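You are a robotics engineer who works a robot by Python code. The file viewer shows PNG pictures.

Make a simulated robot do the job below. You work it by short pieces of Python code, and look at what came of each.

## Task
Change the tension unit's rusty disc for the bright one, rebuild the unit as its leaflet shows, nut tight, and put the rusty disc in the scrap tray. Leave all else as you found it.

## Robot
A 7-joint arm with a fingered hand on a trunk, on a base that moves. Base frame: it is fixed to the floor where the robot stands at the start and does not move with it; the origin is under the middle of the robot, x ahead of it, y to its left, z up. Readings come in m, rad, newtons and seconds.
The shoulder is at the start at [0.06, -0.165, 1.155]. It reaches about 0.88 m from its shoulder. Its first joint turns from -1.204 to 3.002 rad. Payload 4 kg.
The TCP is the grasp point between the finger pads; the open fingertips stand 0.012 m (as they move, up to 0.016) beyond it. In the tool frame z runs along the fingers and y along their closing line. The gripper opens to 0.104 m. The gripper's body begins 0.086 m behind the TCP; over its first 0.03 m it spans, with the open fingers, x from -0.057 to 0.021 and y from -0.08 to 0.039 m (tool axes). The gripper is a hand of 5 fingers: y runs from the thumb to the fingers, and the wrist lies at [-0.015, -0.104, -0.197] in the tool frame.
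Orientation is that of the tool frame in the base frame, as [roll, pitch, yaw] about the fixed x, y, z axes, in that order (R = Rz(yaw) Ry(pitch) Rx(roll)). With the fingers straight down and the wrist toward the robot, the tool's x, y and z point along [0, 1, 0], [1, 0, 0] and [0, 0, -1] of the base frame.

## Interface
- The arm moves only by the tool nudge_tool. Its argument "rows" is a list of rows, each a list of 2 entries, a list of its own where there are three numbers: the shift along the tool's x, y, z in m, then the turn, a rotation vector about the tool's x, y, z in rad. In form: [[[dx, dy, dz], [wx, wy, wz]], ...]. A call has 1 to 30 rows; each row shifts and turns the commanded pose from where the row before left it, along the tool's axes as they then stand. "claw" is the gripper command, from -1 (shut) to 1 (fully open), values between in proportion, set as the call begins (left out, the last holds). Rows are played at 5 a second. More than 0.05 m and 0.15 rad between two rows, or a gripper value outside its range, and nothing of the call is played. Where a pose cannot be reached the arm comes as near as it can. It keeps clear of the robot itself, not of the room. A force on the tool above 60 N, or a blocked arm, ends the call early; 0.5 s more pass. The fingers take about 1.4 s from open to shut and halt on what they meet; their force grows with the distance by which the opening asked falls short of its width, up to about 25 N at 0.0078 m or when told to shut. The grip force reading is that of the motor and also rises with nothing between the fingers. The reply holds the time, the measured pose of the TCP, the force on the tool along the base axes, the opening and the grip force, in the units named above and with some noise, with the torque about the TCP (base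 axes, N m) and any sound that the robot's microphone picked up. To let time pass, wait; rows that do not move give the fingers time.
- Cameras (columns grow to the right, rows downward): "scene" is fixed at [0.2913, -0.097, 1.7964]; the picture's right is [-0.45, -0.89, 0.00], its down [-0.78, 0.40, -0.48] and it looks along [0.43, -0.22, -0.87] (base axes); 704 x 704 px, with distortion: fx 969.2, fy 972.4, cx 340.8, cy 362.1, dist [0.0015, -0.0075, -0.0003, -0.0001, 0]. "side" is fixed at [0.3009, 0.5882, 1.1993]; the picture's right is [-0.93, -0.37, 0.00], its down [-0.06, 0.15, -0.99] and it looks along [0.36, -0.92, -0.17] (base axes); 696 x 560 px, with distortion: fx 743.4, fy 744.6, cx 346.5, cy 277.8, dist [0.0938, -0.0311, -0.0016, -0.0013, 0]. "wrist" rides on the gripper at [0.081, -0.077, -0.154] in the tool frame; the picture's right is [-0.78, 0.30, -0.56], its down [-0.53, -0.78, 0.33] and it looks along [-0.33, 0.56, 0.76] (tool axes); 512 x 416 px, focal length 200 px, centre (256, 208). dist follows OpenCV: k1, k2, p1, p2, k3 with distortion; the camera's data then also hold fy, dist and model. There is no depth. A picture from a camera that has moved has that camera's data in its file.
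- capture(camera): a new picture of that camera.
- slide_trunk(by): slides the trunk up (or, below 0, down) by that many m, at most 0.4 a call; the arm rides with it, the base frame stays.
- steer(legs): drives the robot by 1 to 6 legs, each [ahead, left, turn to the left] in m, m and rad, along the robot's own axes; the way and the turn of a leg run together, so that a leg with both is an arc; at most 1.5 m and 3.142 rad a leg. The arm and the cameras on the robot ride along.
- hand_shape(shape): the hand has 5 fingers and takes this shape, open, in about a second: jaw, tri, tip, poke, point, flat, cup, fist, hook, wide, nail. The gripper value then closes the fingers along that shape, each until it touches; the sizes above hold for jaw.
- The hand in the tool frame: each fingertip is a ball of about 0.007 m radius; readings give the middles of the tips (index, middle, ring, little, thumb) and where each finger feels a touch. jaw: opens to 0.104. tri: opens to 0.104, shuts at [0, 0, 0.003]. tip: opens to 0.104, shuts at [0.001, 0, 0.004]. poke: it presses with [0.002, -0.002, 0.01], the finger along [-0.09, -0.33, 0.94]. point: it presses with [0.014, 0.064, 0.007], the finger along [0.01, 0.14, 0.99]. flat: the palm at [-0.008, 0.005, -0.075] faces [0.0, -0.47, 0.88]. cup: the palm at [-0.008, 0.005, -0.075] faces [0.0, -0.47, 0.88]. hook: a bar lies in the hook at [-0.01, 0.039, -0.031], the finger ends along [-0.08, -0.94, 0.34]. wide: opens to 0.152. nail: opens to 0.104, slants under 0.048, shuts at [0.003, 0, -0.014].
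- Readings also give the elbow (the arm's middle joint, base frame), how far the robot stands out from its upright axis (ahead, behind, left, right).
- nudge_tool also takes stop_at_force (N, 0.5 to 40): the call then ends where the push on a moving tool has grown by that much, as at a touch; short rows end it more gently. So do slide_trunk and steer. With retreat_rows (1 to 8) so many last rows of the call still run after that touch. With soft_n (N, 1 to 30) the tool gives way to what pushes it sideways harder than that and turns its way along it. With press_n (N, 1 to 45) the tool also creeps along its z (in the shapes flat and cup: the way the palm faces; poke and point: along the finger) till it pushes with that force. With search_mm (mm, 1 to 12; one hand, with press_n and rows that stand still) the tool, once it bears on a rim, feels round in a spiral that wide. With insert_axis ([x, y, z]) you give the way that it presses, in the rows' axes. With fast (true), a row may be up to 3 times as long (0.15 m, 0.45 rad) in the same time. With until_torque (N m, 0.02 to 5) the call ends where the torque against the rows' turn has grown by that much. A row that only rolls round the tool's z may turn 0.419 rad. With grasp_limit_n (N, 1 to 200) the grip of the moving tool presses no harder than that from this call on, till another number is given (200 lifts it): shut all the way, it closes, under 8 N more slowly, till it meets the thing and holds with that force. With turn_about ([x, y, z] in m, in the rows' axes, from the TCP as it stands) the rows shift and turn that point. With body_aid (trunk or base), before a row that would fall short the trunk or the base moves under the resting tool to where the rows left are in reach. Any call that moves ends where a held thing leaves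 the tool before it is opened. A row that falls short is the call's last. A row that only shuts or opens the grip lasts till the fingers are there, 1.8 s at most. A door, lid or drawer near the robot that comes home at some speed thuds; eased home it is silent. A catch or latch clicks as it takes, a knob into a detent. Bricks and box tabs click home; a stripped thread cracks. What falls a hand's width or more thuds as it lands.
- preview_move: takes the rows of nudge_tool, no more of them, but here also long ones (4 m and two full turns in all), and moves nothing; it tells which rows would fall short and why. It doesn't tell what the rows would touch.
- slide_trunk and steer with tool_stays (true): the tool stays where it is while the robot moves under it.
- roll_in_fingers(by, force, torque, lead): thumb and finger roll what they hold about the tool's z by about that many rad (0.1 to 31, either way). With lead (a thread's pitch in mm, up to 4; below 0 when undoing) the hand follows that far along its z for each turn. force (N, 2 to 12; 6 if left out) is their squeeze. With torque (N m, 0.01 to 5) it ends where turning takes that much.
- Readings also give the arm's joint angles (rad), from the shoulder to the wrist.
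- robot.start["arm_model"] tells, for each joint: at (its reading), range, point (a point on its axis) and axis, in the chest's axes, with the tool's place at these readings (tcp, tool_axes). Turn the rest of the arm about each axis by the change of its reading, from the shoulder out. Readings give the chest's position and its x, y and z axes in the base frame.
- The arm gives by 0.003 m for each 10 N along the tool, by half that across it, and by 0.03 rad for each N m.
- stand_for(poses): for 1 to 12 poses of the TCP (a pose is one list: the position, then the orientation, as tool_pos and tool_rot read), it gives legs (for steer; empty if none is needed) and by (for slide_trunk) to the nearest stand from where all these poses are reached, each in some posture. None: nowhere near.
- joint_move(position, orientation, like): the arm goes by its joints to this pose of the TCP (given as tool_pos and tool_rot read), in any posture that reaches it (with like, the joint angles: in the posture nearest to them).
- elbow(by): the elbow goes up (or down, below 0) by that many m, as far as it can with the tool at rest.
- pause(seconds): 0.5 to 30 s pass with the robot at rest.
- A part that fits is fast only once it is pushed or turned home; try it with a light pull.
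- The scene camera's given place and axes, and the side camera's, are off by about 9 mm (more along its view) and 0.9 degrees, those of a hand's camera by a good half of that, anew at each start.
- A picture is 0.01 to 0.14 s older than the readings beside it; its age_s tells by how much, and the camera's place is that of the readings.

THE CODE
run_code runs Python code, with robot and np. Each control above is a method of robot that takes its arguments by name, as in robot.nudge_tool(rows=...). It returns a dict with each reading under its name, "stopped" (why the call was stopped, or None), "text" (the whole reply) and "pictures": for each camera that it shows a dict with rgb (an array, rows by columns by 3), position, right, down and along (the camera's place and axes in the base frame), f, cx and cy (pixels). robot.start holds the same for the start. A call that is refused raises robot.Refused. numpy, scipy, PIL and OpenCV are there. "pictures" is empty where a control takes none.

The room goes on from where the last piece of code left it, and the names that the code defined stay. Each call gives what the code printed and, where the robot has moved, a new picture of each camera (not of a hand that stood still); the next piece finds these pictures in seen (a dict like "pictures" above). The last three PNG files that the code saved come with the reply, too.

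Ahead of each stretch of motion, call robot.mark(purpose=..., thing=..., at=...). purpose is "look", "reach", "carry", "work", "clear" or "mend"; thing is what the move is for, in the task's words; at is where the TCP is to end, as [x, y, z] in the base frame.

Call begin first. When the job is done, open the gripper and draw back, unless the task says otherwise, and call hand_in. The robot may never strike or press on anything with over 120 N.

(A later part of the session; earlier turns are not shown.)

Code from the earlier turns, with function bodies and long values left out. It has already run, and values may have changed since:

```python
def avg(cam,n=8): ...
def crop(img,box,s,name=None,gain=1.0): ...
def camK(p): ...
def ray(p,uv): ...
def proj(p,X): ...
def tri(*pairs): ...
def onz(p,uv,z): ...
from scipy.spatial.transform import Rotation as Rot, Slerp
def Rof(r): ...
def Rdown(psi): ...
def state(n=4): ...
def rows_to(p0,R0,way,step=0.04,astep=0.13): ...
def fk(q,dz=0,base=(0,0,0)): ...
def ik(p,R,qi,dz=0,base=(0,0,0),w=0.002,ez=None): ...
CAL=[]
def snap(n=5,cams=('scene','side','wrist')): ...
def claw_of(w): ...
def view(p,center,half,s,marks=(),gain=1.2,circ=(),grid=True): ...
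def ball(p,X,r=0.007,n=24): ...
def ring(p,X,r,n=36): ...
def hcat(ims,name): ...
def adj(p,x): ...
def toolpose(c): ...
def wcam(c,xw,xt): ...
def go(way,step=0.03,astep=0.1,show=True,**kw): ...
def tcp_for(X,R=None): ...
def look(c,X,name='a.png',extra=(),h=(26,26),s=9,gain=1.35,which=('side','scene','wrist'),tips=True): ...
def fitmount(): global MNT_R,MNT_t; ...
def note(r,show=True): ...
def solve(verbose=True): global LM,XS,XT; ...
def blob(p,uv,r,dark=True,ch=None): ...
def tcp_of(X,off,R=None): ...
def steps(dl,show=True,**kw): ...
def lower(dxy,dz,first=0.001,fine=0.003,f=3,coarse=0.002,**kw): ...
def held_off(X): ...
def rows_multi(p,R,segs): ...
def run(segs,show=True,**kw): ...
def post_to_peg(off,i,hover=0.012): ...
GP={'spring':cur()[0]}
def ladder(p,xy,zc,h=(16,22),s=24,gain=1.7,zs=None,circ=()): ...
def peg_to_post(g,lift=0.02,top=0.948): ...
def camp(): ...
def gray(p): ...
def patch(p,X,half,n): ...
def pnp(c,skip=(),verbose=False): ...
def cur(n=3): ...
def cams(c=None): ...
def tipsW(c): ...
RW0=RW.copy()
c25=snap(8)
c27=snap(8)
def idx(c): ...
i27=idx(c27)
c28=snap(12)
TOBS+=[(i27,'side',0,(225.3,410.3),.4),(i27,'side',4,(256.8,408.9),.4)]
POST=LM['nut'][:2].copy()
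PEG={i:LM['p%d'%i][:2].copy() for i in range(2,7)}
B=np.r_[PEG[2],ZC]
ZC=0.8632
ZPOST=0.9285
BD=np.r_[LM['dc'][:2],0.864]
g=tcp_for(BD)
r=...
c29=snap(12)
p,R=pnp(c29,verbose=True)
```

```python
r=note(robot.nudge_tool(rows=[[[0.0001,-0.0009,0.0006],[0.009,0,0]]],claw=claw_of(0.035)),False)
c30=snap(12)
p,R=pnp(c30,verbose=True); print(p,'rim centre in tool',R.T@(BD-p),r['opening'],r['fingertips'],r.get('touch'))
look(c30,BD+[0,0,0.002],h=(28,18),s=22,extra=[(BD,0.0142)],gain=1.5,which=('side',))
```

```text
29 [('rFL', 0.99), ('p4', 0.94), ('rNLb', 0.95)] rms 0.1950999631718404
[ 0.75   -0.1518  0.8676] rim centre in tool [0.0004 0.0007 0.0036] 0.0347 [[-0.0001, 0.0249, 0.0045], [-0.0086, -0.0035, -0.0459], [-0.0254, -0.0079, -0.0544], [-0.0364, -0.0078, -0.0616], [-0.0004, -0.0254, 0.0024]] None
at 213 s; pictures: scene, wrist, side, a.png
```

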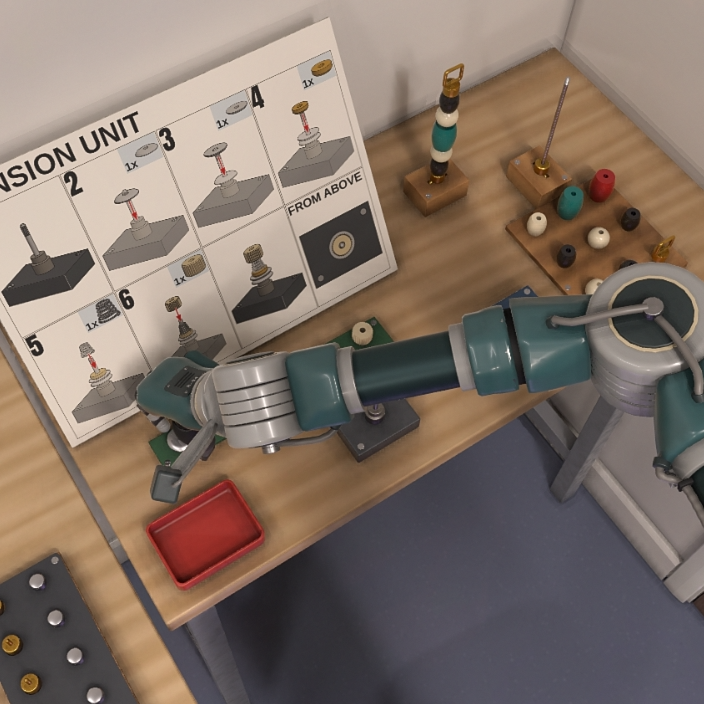

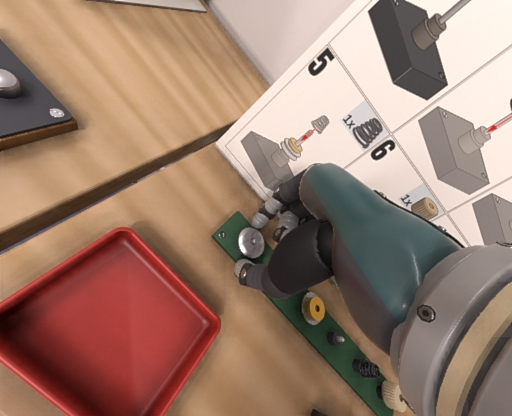

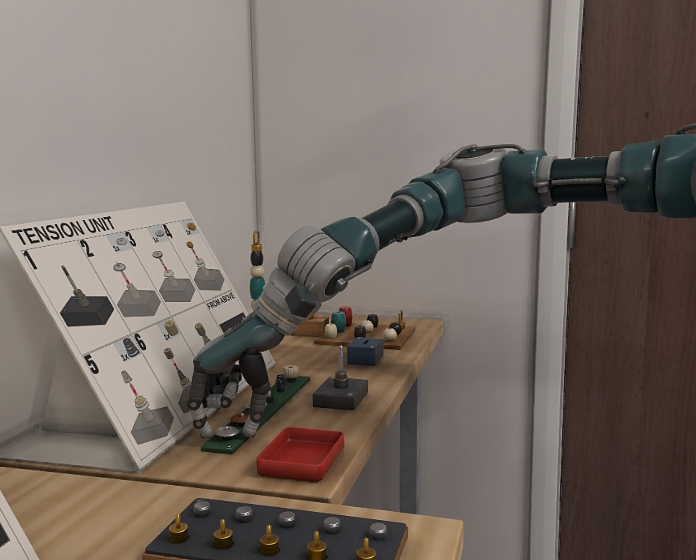

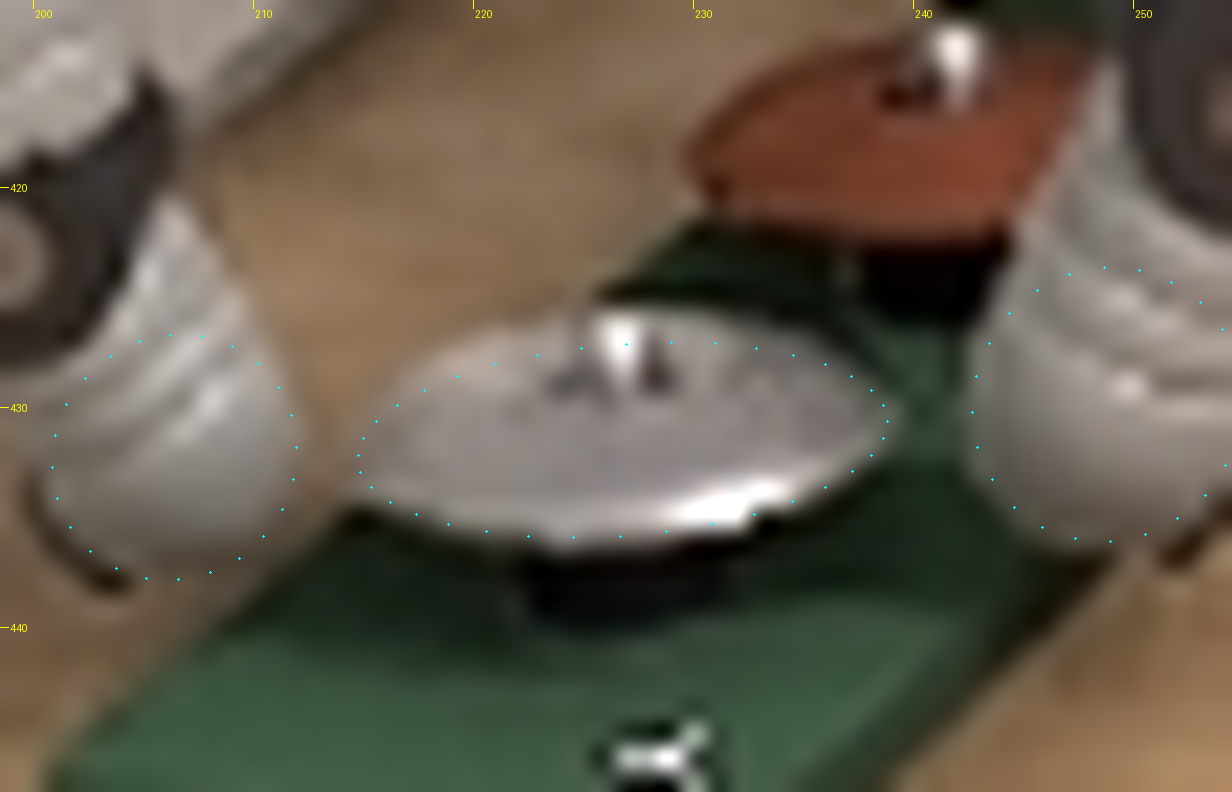

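```python
r=steps([[0,0,0]],claw=claw_of(0.0313))
c31=snap(10)
look(c31,BD+[0,0,0.002],h=(28,18),s=22,extra=[(BD,0.0142)],gain=1.5,which=('side',),tips=False)
```

```text
time_s: 213.4
tool_pos: [0.7502, -0.1522, 0.869]
tool_rot: [3.122, -0.007, 2.013]
force: [-0.5, 0.4, 1.4]
mean force: [-0.02, -0.08, -0.3]
torque: [0.02, -0.01, -0.01]
opening: 0.0317
grasp_force: 0.0
fingertips: [[0.0014, 0.0218, 0.0034], [-0.0086, -0.0035, -0.0459], [-0.0249, -0.0068, -0.0561], [-0.0373, -0.0088, -0.0625], [-0.0001, -0.0233, 0.0034]]
joint angles: [1.546, 0.23, -1.827, 1.429, -2.142, 0.876, -2.098]
joints allow a turn about the tool's z of: [1.745, -0.349]
fine pose [ 0.7505 -0.1523  0.8671] tilt [ 0.0049  0.0084 -0.0062]
at 213 s; pictures: scene, wrist, side, a.png
```

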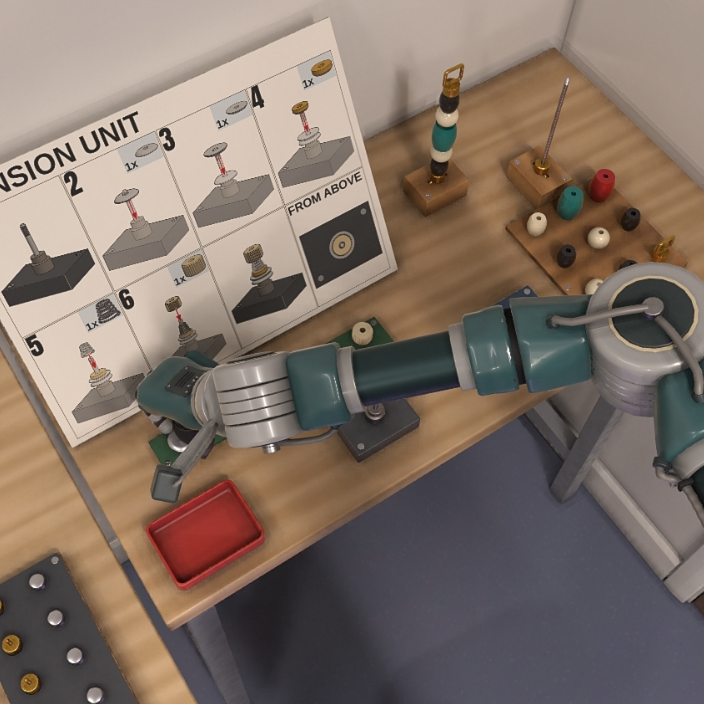

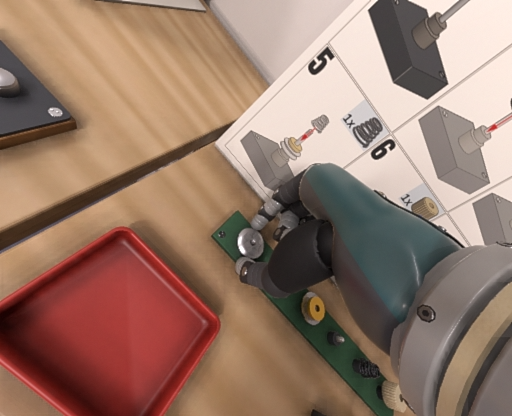

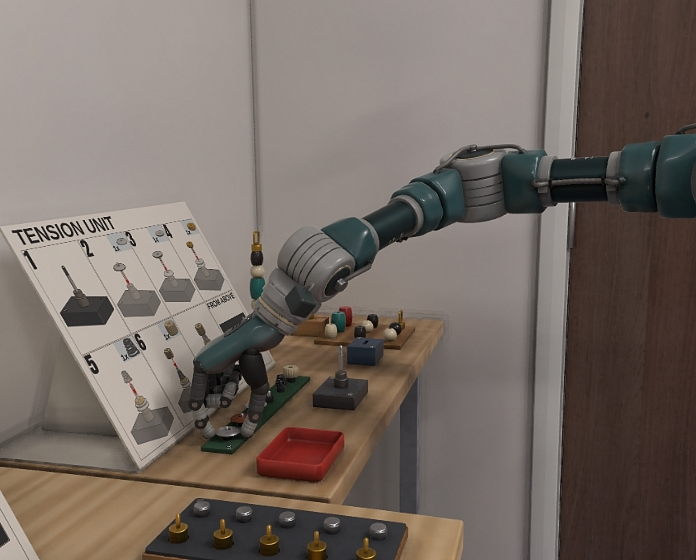

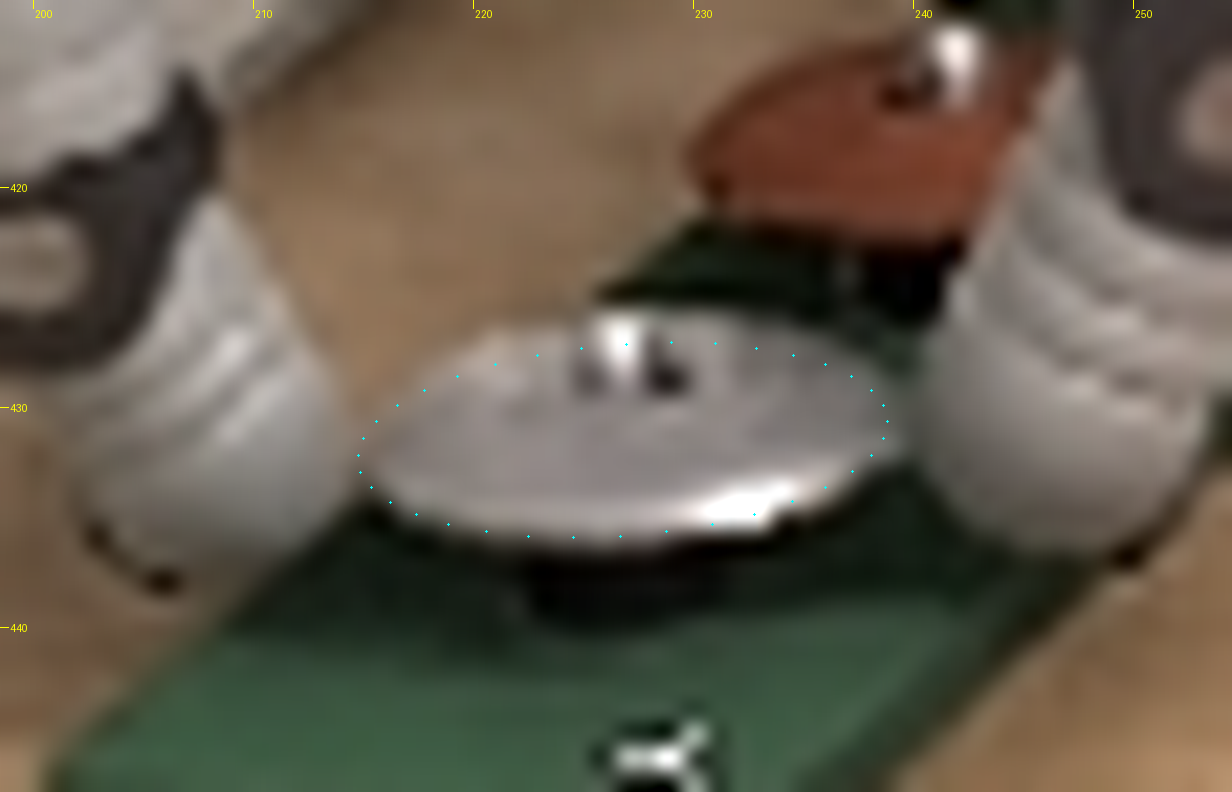

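```python
r=steps([[0,0,0]],claw=-1,grasp_limit_n=5)
c32=snap(10)
p,R=pnp(c32,verbose=True); print(p,'rim centre in tool',R.T@(BD-p))
look(c32,BD+[0,0,0.002],h=(28,18),s=22,extra=[(BD,0.0142)],gain=1.5,which=('side',),tips=False)
look(c32,BD,'b.png',h=(28,28),s=12,extra=[(BD,0.0142)],gain=1.3,which=('scene','wrist'),tips=False)
```

```text
time_s: 214.5
tool_pos: [0.7502, -0.1521, 0.8691]
tool_rot: [3.122, -0.007, 2.013]
force: [1.0, 0.5, -0.2]
mean force: [0.23, -0.13, 0.13]
torque: [0.02, 0.0, -0.03]
opening: 0.0234
grasp_force: 4.6
fingertips: [[-0.0002, 0.0181, 0.0044], [-0.0084, -0.004, -0.0523], [-0.0249, -0.0064, -0.0596], [-0.0356, -0.0079, -0.0656], [0.0005, -0.0202, 0.0028]]
touch: [[0.0004, 0.0144, 0.0041], -, -, -, [-0.0001, -0.0141, 0.0044]]
joint angles: [1.548, 0.23, -1.827, 1.429, -2.142, 0.876, -2.098]
joints allow a turn about the tool's z of: [1.745, -0.349]
fine pose [ 0.7505 -0.1523  0.8671] tilt [ 0.005   0.0084 -0.006 ]
29 [('rFL', 0.99), ('p4', 0.95), ('rNLb', 0.94)] rms 0.2108723375310601
[ 0.7505 -0.1523  0.8671] rim centre in tool [0.0011 0.0005 0.0031]
at 215 s; pictures: scene, wrist, side, a.png, b.png
```

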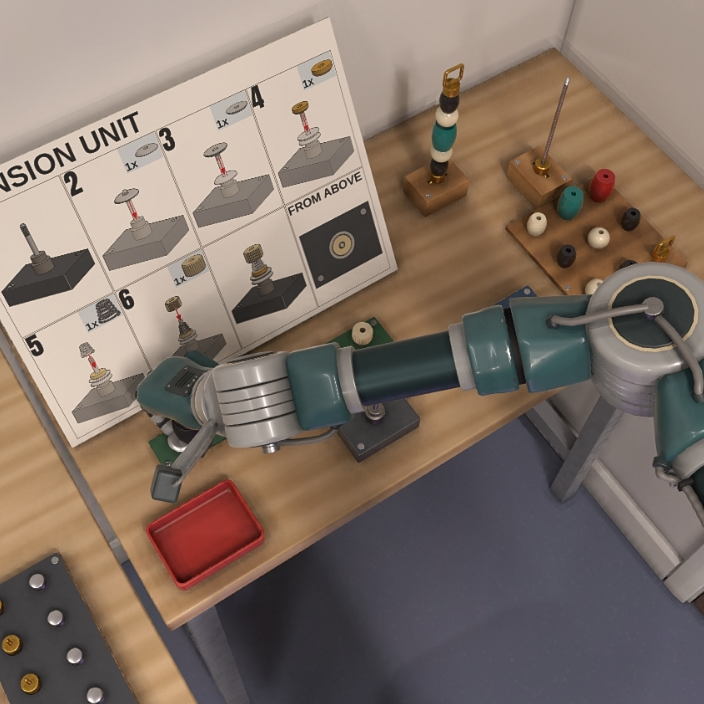

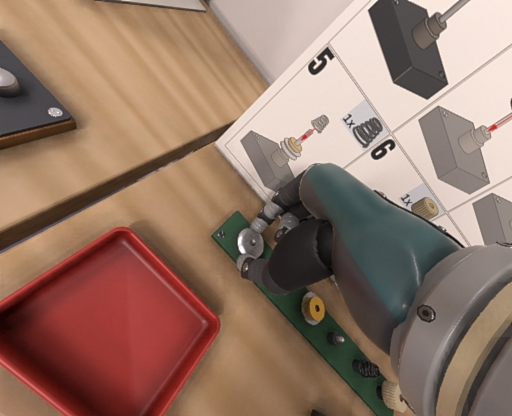

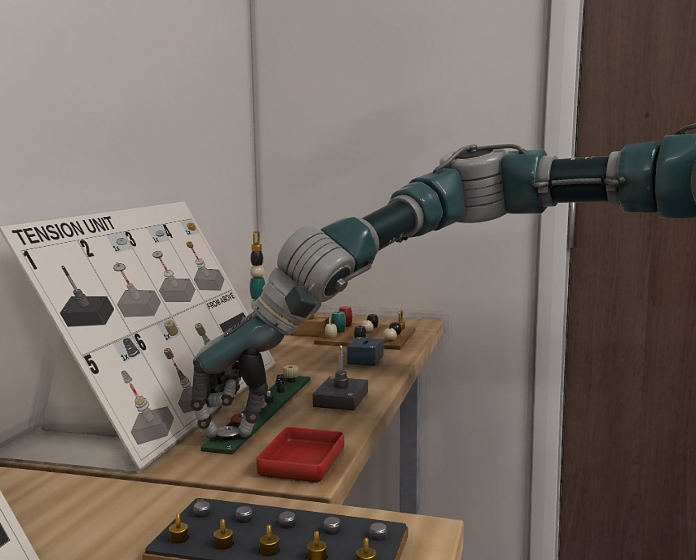

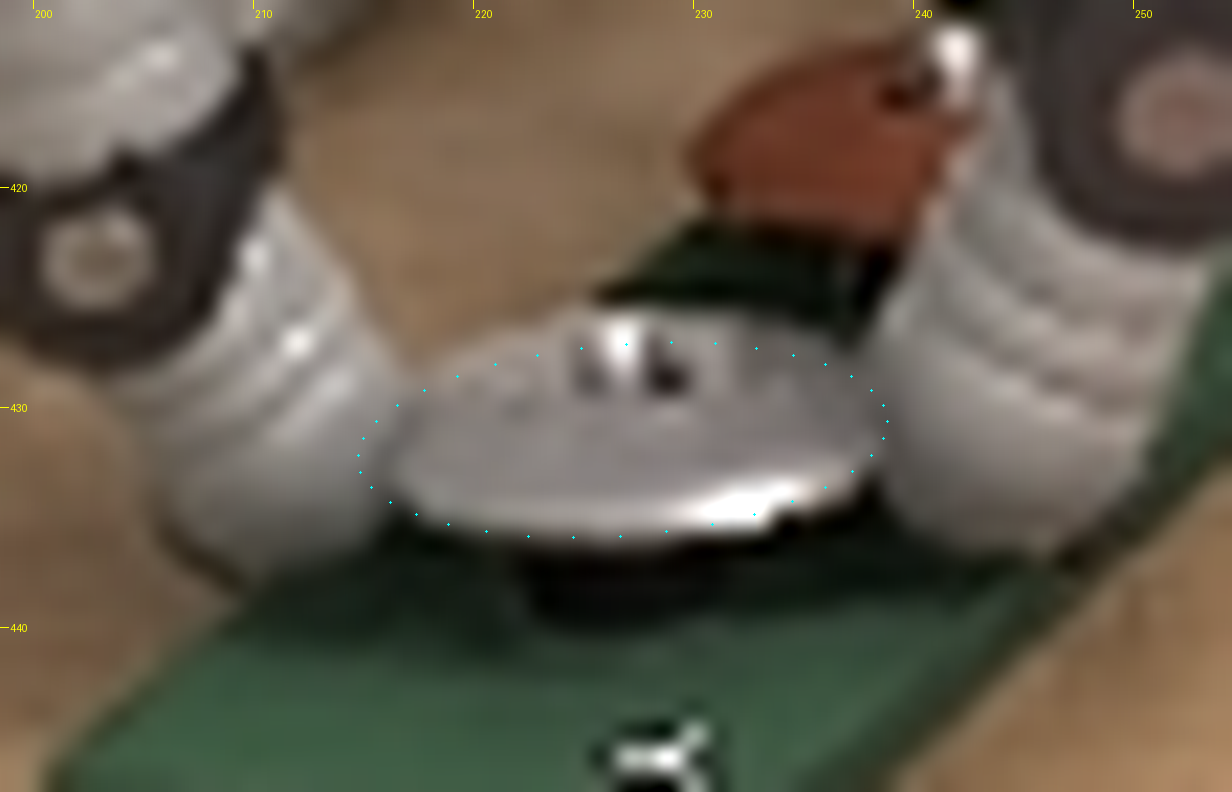

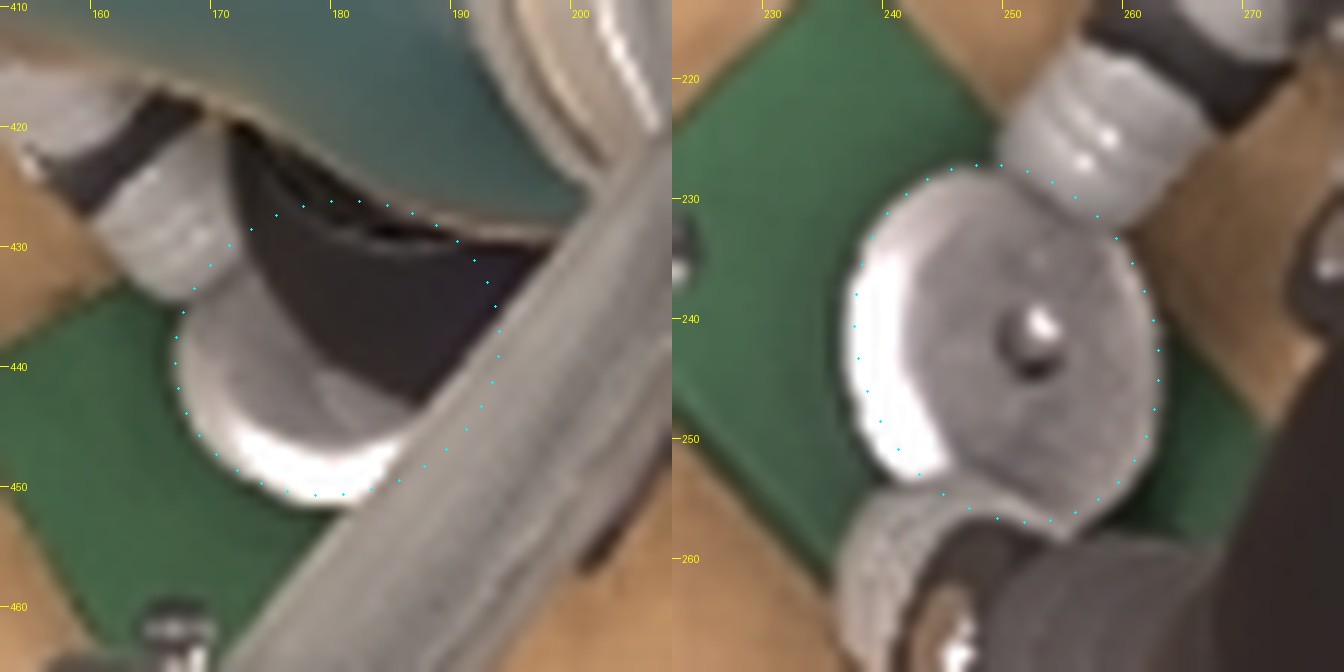

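```python
BRT=np.array([0.0011,0.0,0.0048])
robot.mark(purpose='carry',thing="the bright disc, onto the post",at=tcp_of([*POST,0.889],BRT).tolist())
r=steps([[0,0,0.002],[0,0,0.003]])
c33=snap(10)
p,R=pnp(c33,verbose=True); B=p+R@BRT
look(c33,B+[0,0,0.002],h=(28,18),s=22,extra=[(B+[0,0,0.0008],0.0142)],gain=1.5,which=('side',),tips=False)
look(c33,B,'b.png',h=(28,28),s=12,extra=[(B+[0,0,0.0008],0.0142)],gain=1.3,which=('scene','wrist'),tips=False)
```

```text
time_s: 215.3
tool_pos: [0.7498, -0.1531, 0.8725]
tool_rot: [3.122, -0.007, 2.013]
force: [1.2, 1.2, -0.5]
torque: [-0.01, -0.01, -0.01]
opening: 0.0239
grasp_force: 4.4
fingertips: [[-0.0002, 0.0181, 0.0044], [-0.0079, -0.0031, -0.0571], [-0.025, -0.0064, -0.0645], [-0.036, -0.0053, -0.0682], [0.0005, -0.0202, 0.0028]]
touch: [[-0.0004, 0.0143, 0.0038], -, -, -, [0.0001, -0.0141, 0.0044]]
joint angles: [1.553, 0.232, -1.824, 1.435, -2.135, 0.881, -2.101]
joints allow a turn about the tool's z of: [1.745, -0.349]
fine pose [ 0.7504 -0.1521  0.8712] tilt [ 0.0052  0.0076 -0.0074]
29 [('rFL', 0.99), ('p4', 0.92), ('rNLb', 0.92)] rms 0.29749886682610527
at 215 s; pictures: scene, wrist, side, a.png, b.png
```

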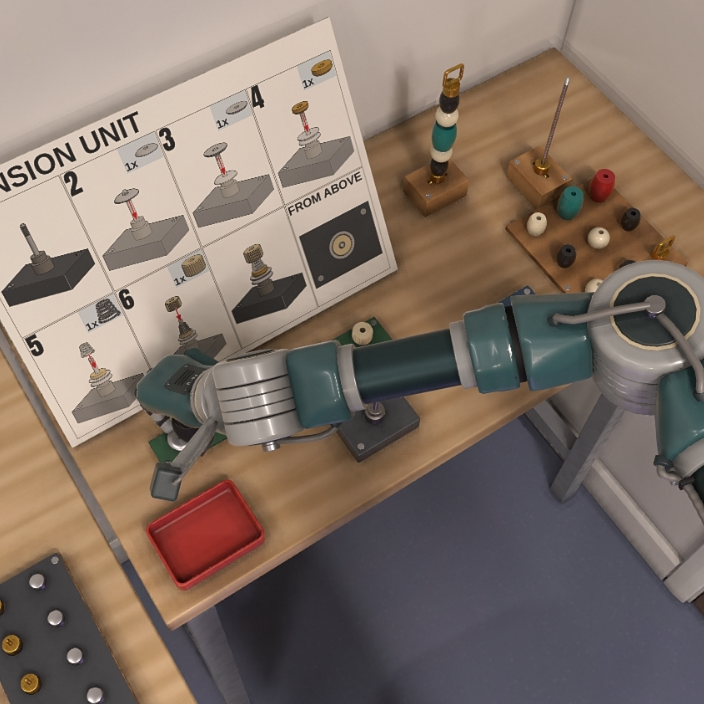

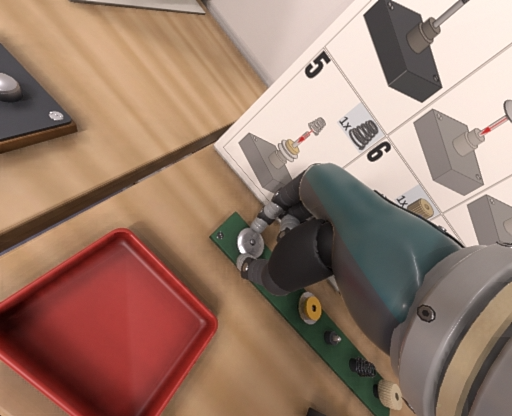

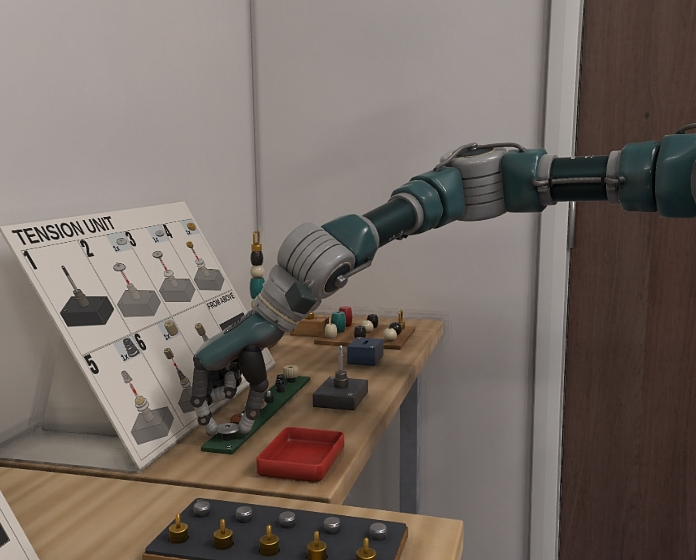

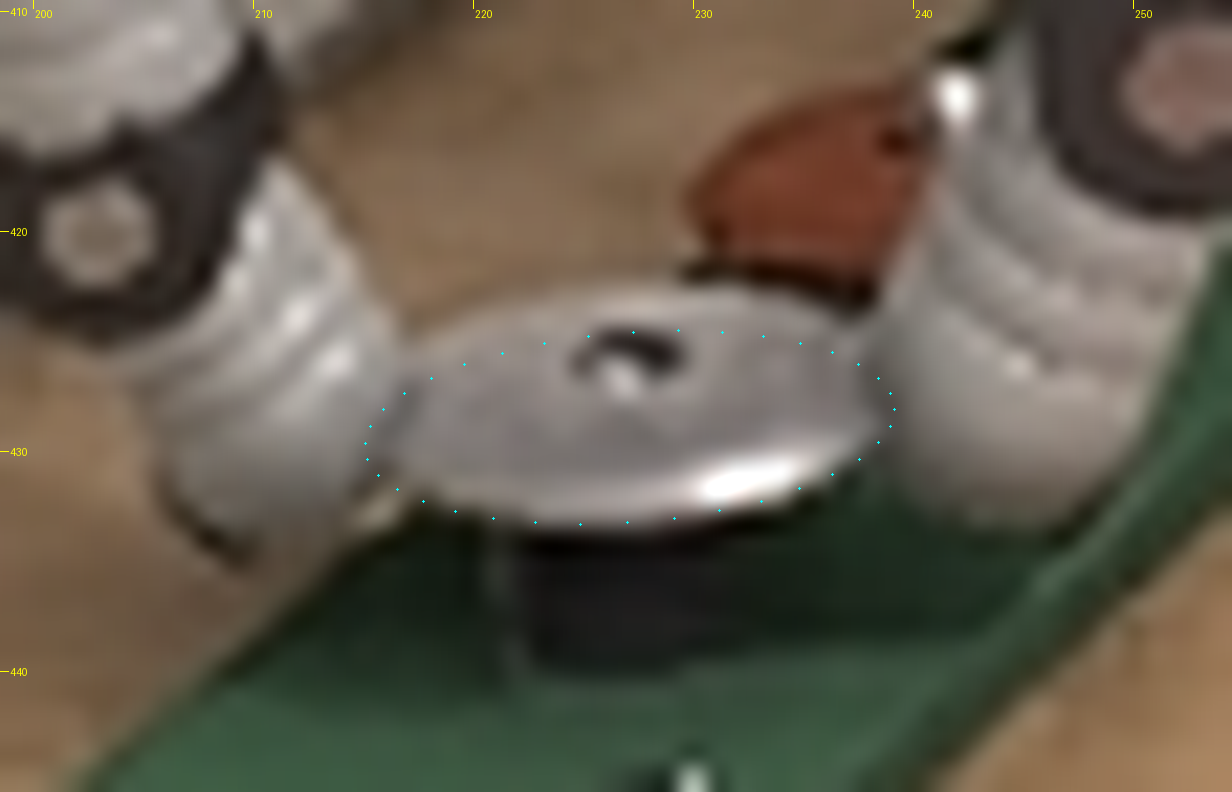

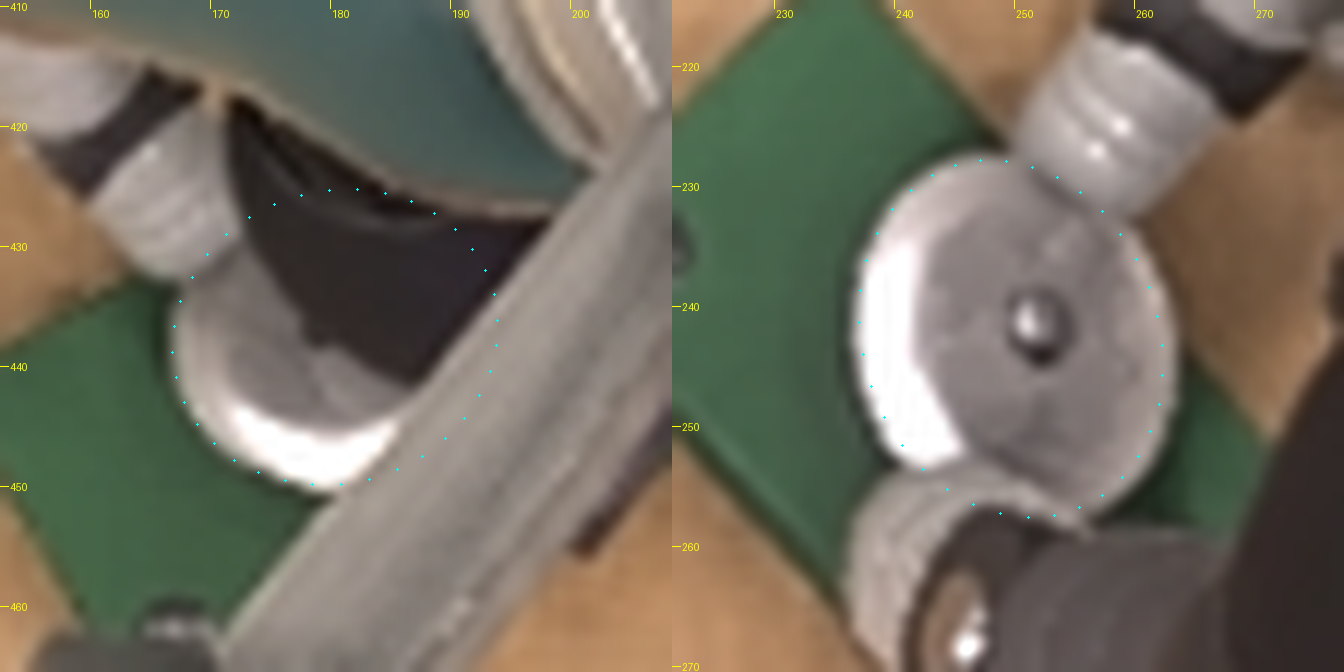

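```python
RW=RW0@Rot.from_rotvec([-0.022,0.003,0]).as_matrix()
def to_post(off,hover=0.004,step=0.022):
    p,R=cur(); hov=tcp_of([*POST,ZPOST+hover],off)
    top=hov[2]+0.012
    f=lambda t,z:np.r_[p[:2]*(1-t)+hov[:2]*t,z]
    return [(p+[0,0,0.016],0.009),(f(0.25,0.5*(p[2]+0.016+top)+0.004),step),(f(0.7,top),step),(f(0.97,top-0.002),step*0.8),(hov,0.006)]
r=run(to_post(BRT,step=0.028))
c34=snap(10)
p,R=pnp(c34,verbose=True); B=p+R@BRT; print('bottom',B,'post',POST)
look(c34,B,h=(20,22),s=12.5,extra=[(B+[0,0,0.0008],0.0142),(B+[0,0,0.0042],0.0035),(np.r_[POST,ZPOST],0.002)],gain=1.4,tips=False)
```

```text
time_s: 218.4
tool_pos: [0.6795, -0.3469, 0.9409]
tool_rot: [3.124, 0.003, 2.006]
force: [-0.5, -0.8, -0.1]
torque: [-0.01, 0.02, 0.0]
opening: 0.0242
grasp_force: 5.0
fingertips: [[-0.0002, 0.0181, 0.0044], [-0.0079, -0.0031, -0.0571], [-0.025, -0.0064, -0.0645], [-0.036, -0.0053, -0.0682], [0.0005, -0.0202, 0.0028]]
touch: [[-0.0002, 0.0122, 0.0044], -, -, -, [-0.0006, -0.0138, 0.0045]]
joint angles: [1.709, 0.848, -1.813, 1.976, -2.053, 0.93, -2.25]
joints allow a turn about the tool's z of: [5.76, -0.349]
fine pose [ 0.6802 -0.347   0.9407] tilt [ 0.0047 -0.0041  0.0036]
2 [('rs', 0.92), ('rFL', 1.0), ('p4', 0.98), ('bs', 0.91), ('bA', 0.99), ('bB', 0.93), ('bC', 0.99), ('un', 0.96), ('uf', 0.93), ('us', 0.94), ('rNR', 0.86), ('rNLb', 0.97)] rms 0.5993770665256041
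bottom [ 0.6798 -0.346   0.9358] post [ 0.6815 -0.3452]
at 218 s; pictures: scene, wrist, side, a.png
```

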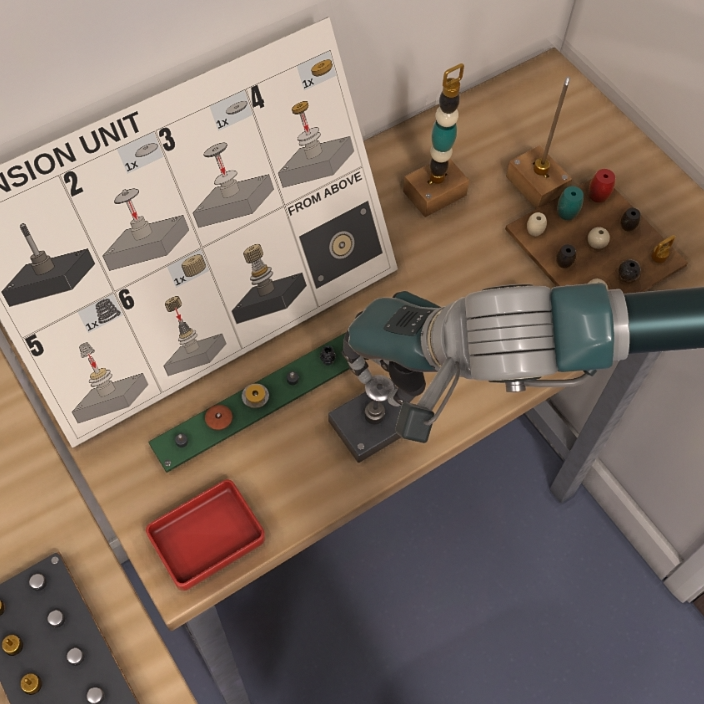

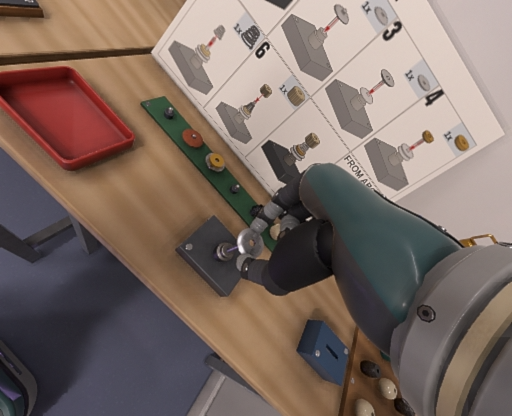

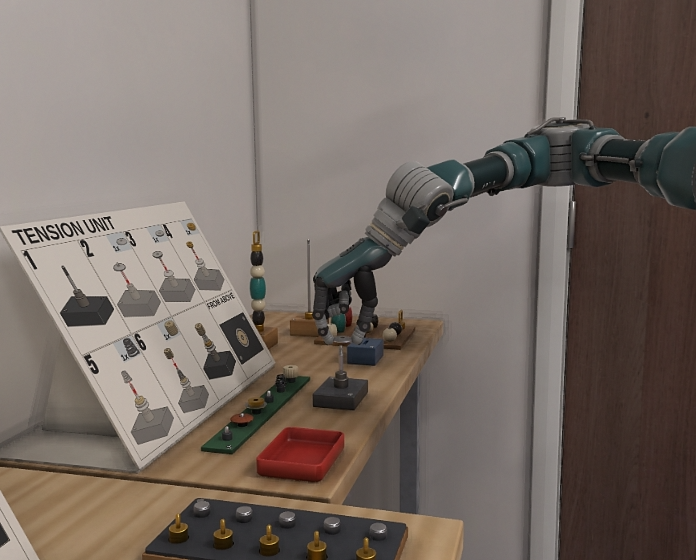

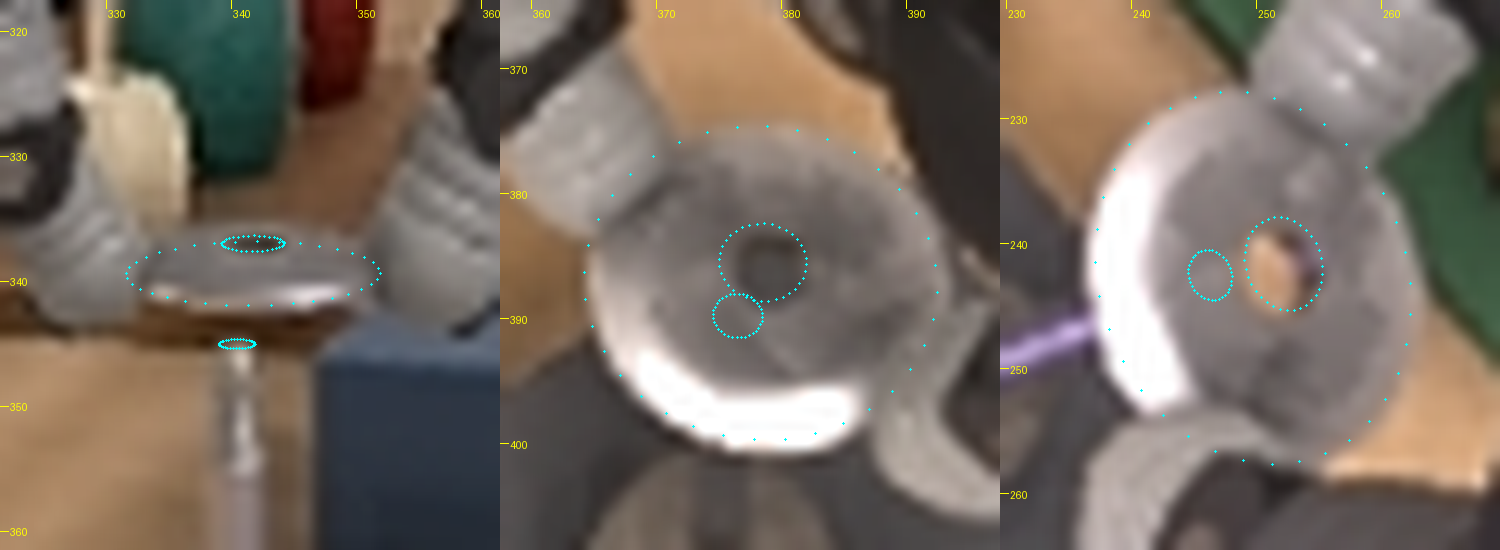

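```python
Cc=cams(c34)
H,e=tri((Cc['side'],(342.2,337.0)),(Cc['scene'],(379.1,385.8))); print(H,e,onz(Cc['wrist'],(252.2,242),H[2]))
BRT=R.T@(H-[0,0,0.0042]-p); print(BRT)
d=POST-H[:2]
r=steps([[d[0],d[1],-0.002],[0,0,-0.002],[0,0,-0.001]])
c35=snap(10)
p,R=pnp(c35,verbose=True); B=p+R@BRT; print('bottom',B,'post',POST)
look(c35,B,h=(20,22),s=12.5,extra=[(B+[0,0,0.0008],0.0142),(B+[0,0,0.0042],0.0035),(np.r_[POST,ZPOST],0.002)],gain=1.4,tips=False)
```

```text
[ 0.6793 -0.3463  0.94  ] [1.0382419311545912e-08, 1.0382419017897599e-08] [ 0.6795 -0.3462  0.94  ]
[ 0.001  -0.0006  0.0048]
time_s: 219.5
tool_pos: [0.6819, -0.3459, 0.9371]
tool_rot: [3.124, 0.003, 2.006]
force: [0.2, -0.9, 0.2]
torque: [0.0, -0.03, -0.03]
opening: 0.0225
grasp_force: 4.4
fingertips: [[-0.0002, 0.0181, 0.0044], [-0.0079, -0.0031, -0.0571], [-0.0253, -0.0047, -0.0642], [-0.036, -0.0053, -0.0682], [-0.0006, -0.0199, 0.0032]]
touch: [[0.0, 0.0133, 0.0042], -, -, -, [-0.0007, -0.0148, 0.0047]]
joint angles: [1.698, 0.841, -1.817, 1.967, -2.065, 0.923, -2.248]
joints allow a turn about the tool's z of: [5.76, -0.349]
fine pose [ 0.6821 -0.3457  0.9358] tilt [ 0.003  -0.006   0.0032]
2 [('rs', 0.93), ('rFL', 0.99), ('p4', 0.95), ('bs', 0.94), ('bA', 1.0), ('bB', 0.95), ('bC', 0.99), ('un', 0.93), ('uf', 0.96), ('us', 0.97), ('rNLb', 0.98)] rms 0.12283506531064228
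bottom [ 0.6812 -0.345   0.9309] post [ 0.6815 -0.3452]
at 219 s; pictures: scene, wrist, side, a.png
```

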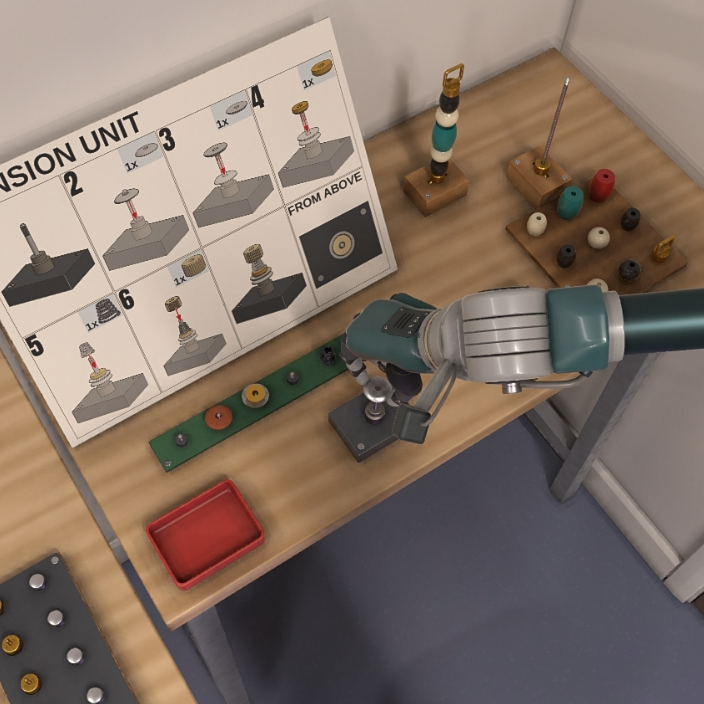

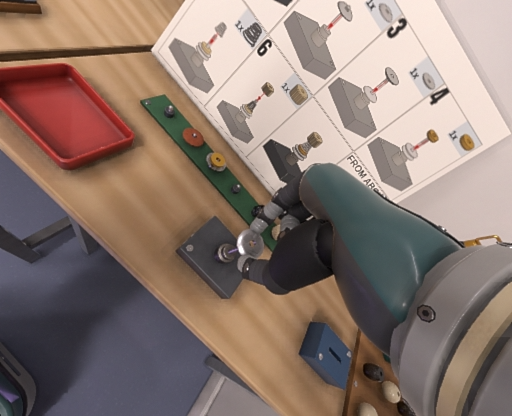

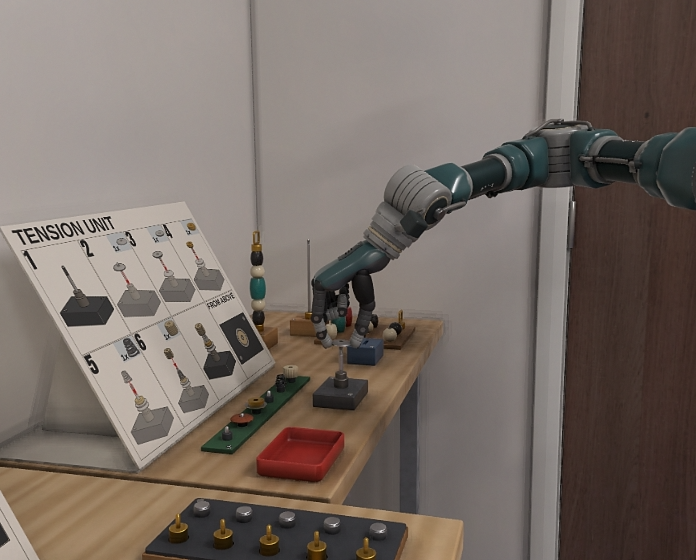

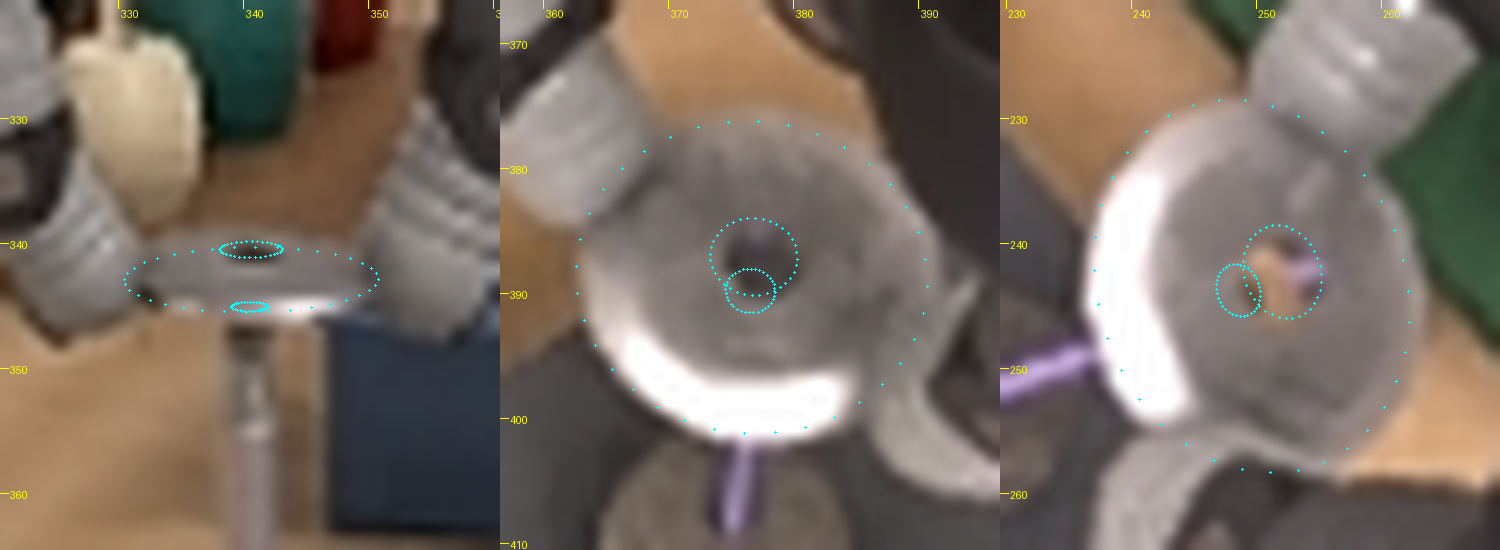

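```python
r=steps([[0.0004,-0.0001,-0.001]]+[[0,0,-0.0015]]*4+[[0,0,-0.003]]*2,stop_at_force=2)
c36=snap(8)
p,R=pnp(c36); B=p+R@BRT; print('bottom',B,'post',POST)
look(c36,B,h=(20,22),s=12.5,extra=[(B+[0,0,0.0008],0.0142),(B+[0,0,0.0042],0.0035),(np.r_[POST,ZPOST],0.002)],gain=1.4,tips=False)
```

```text
time_s: 221.2
tool_pos: [0.6836, -0.3453, 0.9232]
tool_rot: [3.122, 0.002, 2.005]
force: [0.4, -0.2, -1.0]
torque: [-0.01, -0.02, 0.01]
opening: 0.0241
grasp_force: 5.5
fingertips: [[-0.0002, 0.0181, 0.0044], [-0.0079, -0.0031, -0.0571], [-0.0253, -0.0047, -0.0642], [-0.036, -0.0053, -0.0682], [0.0003, -0.0203, 0.0027]]
touch: [[0.0006, 0.0134, 0.0035], -, -, -, [-0.0002, -0.0151, 0.0046]]
joint angles: [1.672, 0.836, -1.824, 1.958, -2.094, 0.908, -2.236]
joints allow a turn about the tool's z of: [5.585, -0.349]
fine pose [ 0.6833 -0.3455  0.9235] tilt [ 0.004  -0.0051  0.0036]
bottom [ 0.6824 -0.3449  0.9187] post [ 0.6815 -0.3452]
at 221 s; pictures: scene, wrist, side, a.png
```

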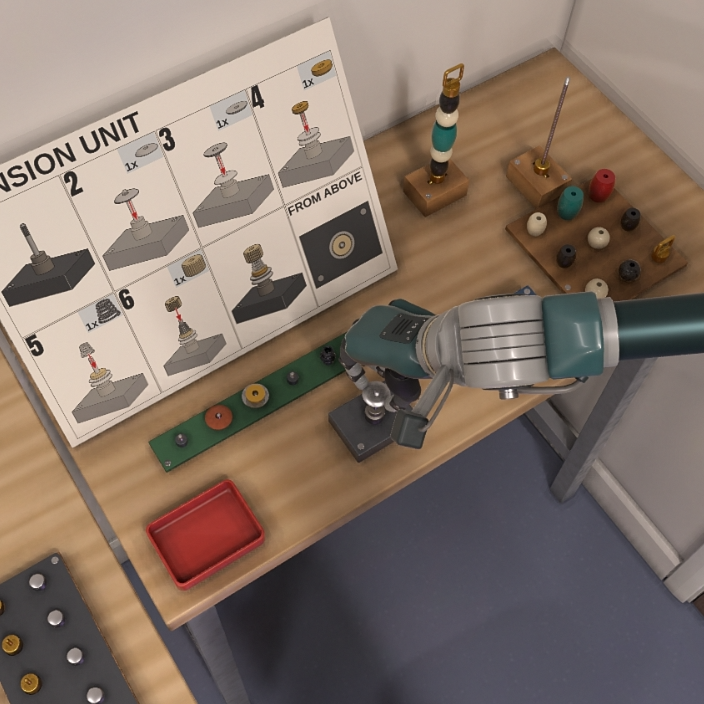

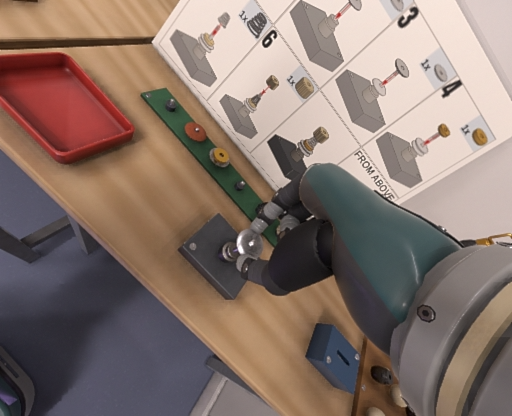

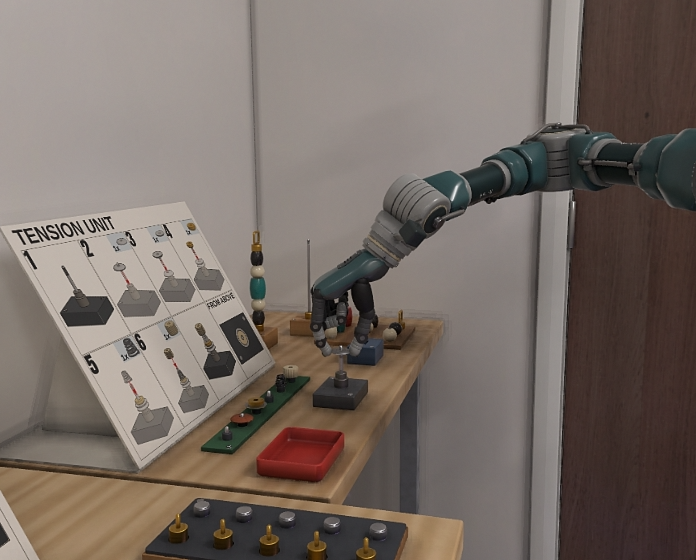

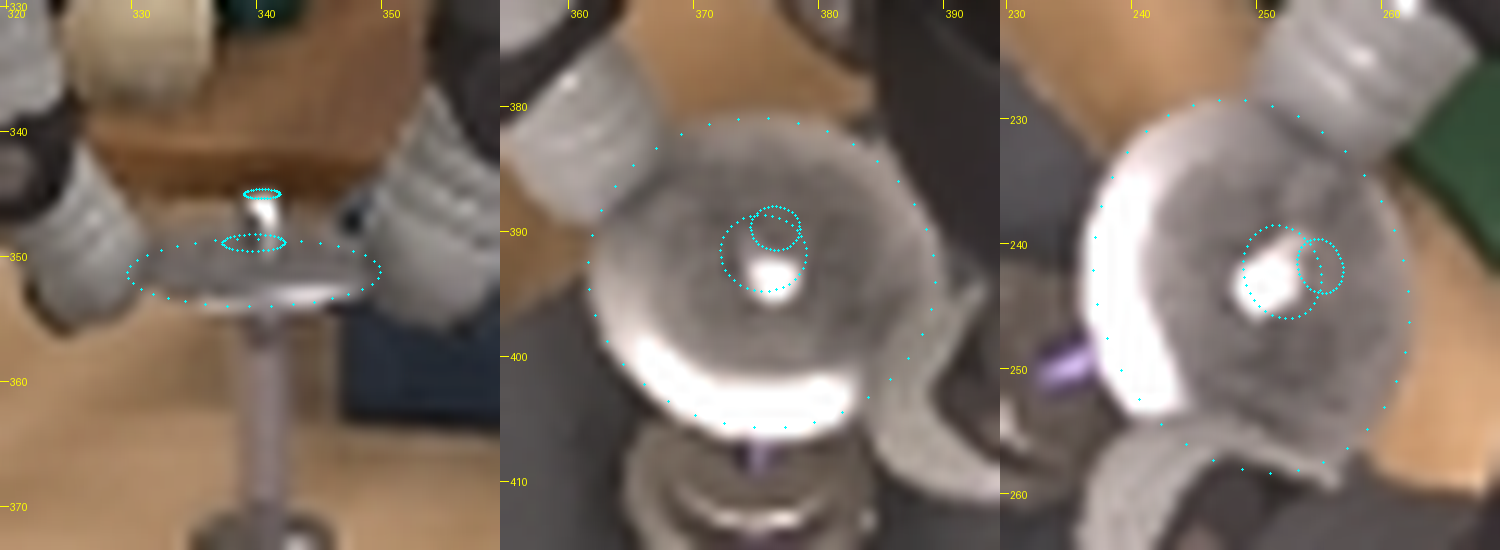

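```python
r=lower([-0.0005,-0.0003],0.0297,first=0.003,coarse=0.004,fine=0.002,f=2.5)
c37=snap(8)
p,R=pnp(c37); B=p+R@BRT; print('bottom',B,'post',POST)
B=np.r_[POST,0.889]
look(c37,B,h=(20,22),s=12.5,extra=[(B+[0,0,0.0008],0.0142)],gain=1.4,tips=False)
```

```text
time_s: 223.1
tool_pos: [0.6834, -0.3455, 0.9076]
tool_rot: [3.122, 0.004, 2.005]
force: [3.5, 1.6, 0.8]
torque: [0.02, 0.0, 0.01]
opening: 0.0229
grasp_force: 4.8
fingertips: [[-0.0001, 0.016, 0.0035], [-0.0079, -0.0031, -0.0571], [-0.0253, -0.0047, -0.0642], [-0.036, -0.0053, -0.0682], [0.0007, -0.0138, 0.0014]]
touch: [[0.0, 0.0113, 0.0044], -, -, -, -]
joint angles: [1.639, 0.834, -1.831, 1.953, -2.142, 0.888, -2.217]
joints allow a turn about the tool's z of: [5.585, -0.349]
stopped in row 7: the force on the tool changed by as much as was asked; the commanded pose now lies on the row's line, as far along as the tool got
STOPPED: stopped in row 7: the force on the tool changed by as much as was asked; the commanded pose now lies on the row's line, as far along as the tool got
fine pose [ 0.6836 -0.3453  0.9074] tilt [ 0.0029 -0.0068  0.0037]
bottom [ 0.6827 -0.3447  0.9026] post [ 0.6815 -0.3452]
at 223 s; pictures: scene, wrist, side, a.png
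```

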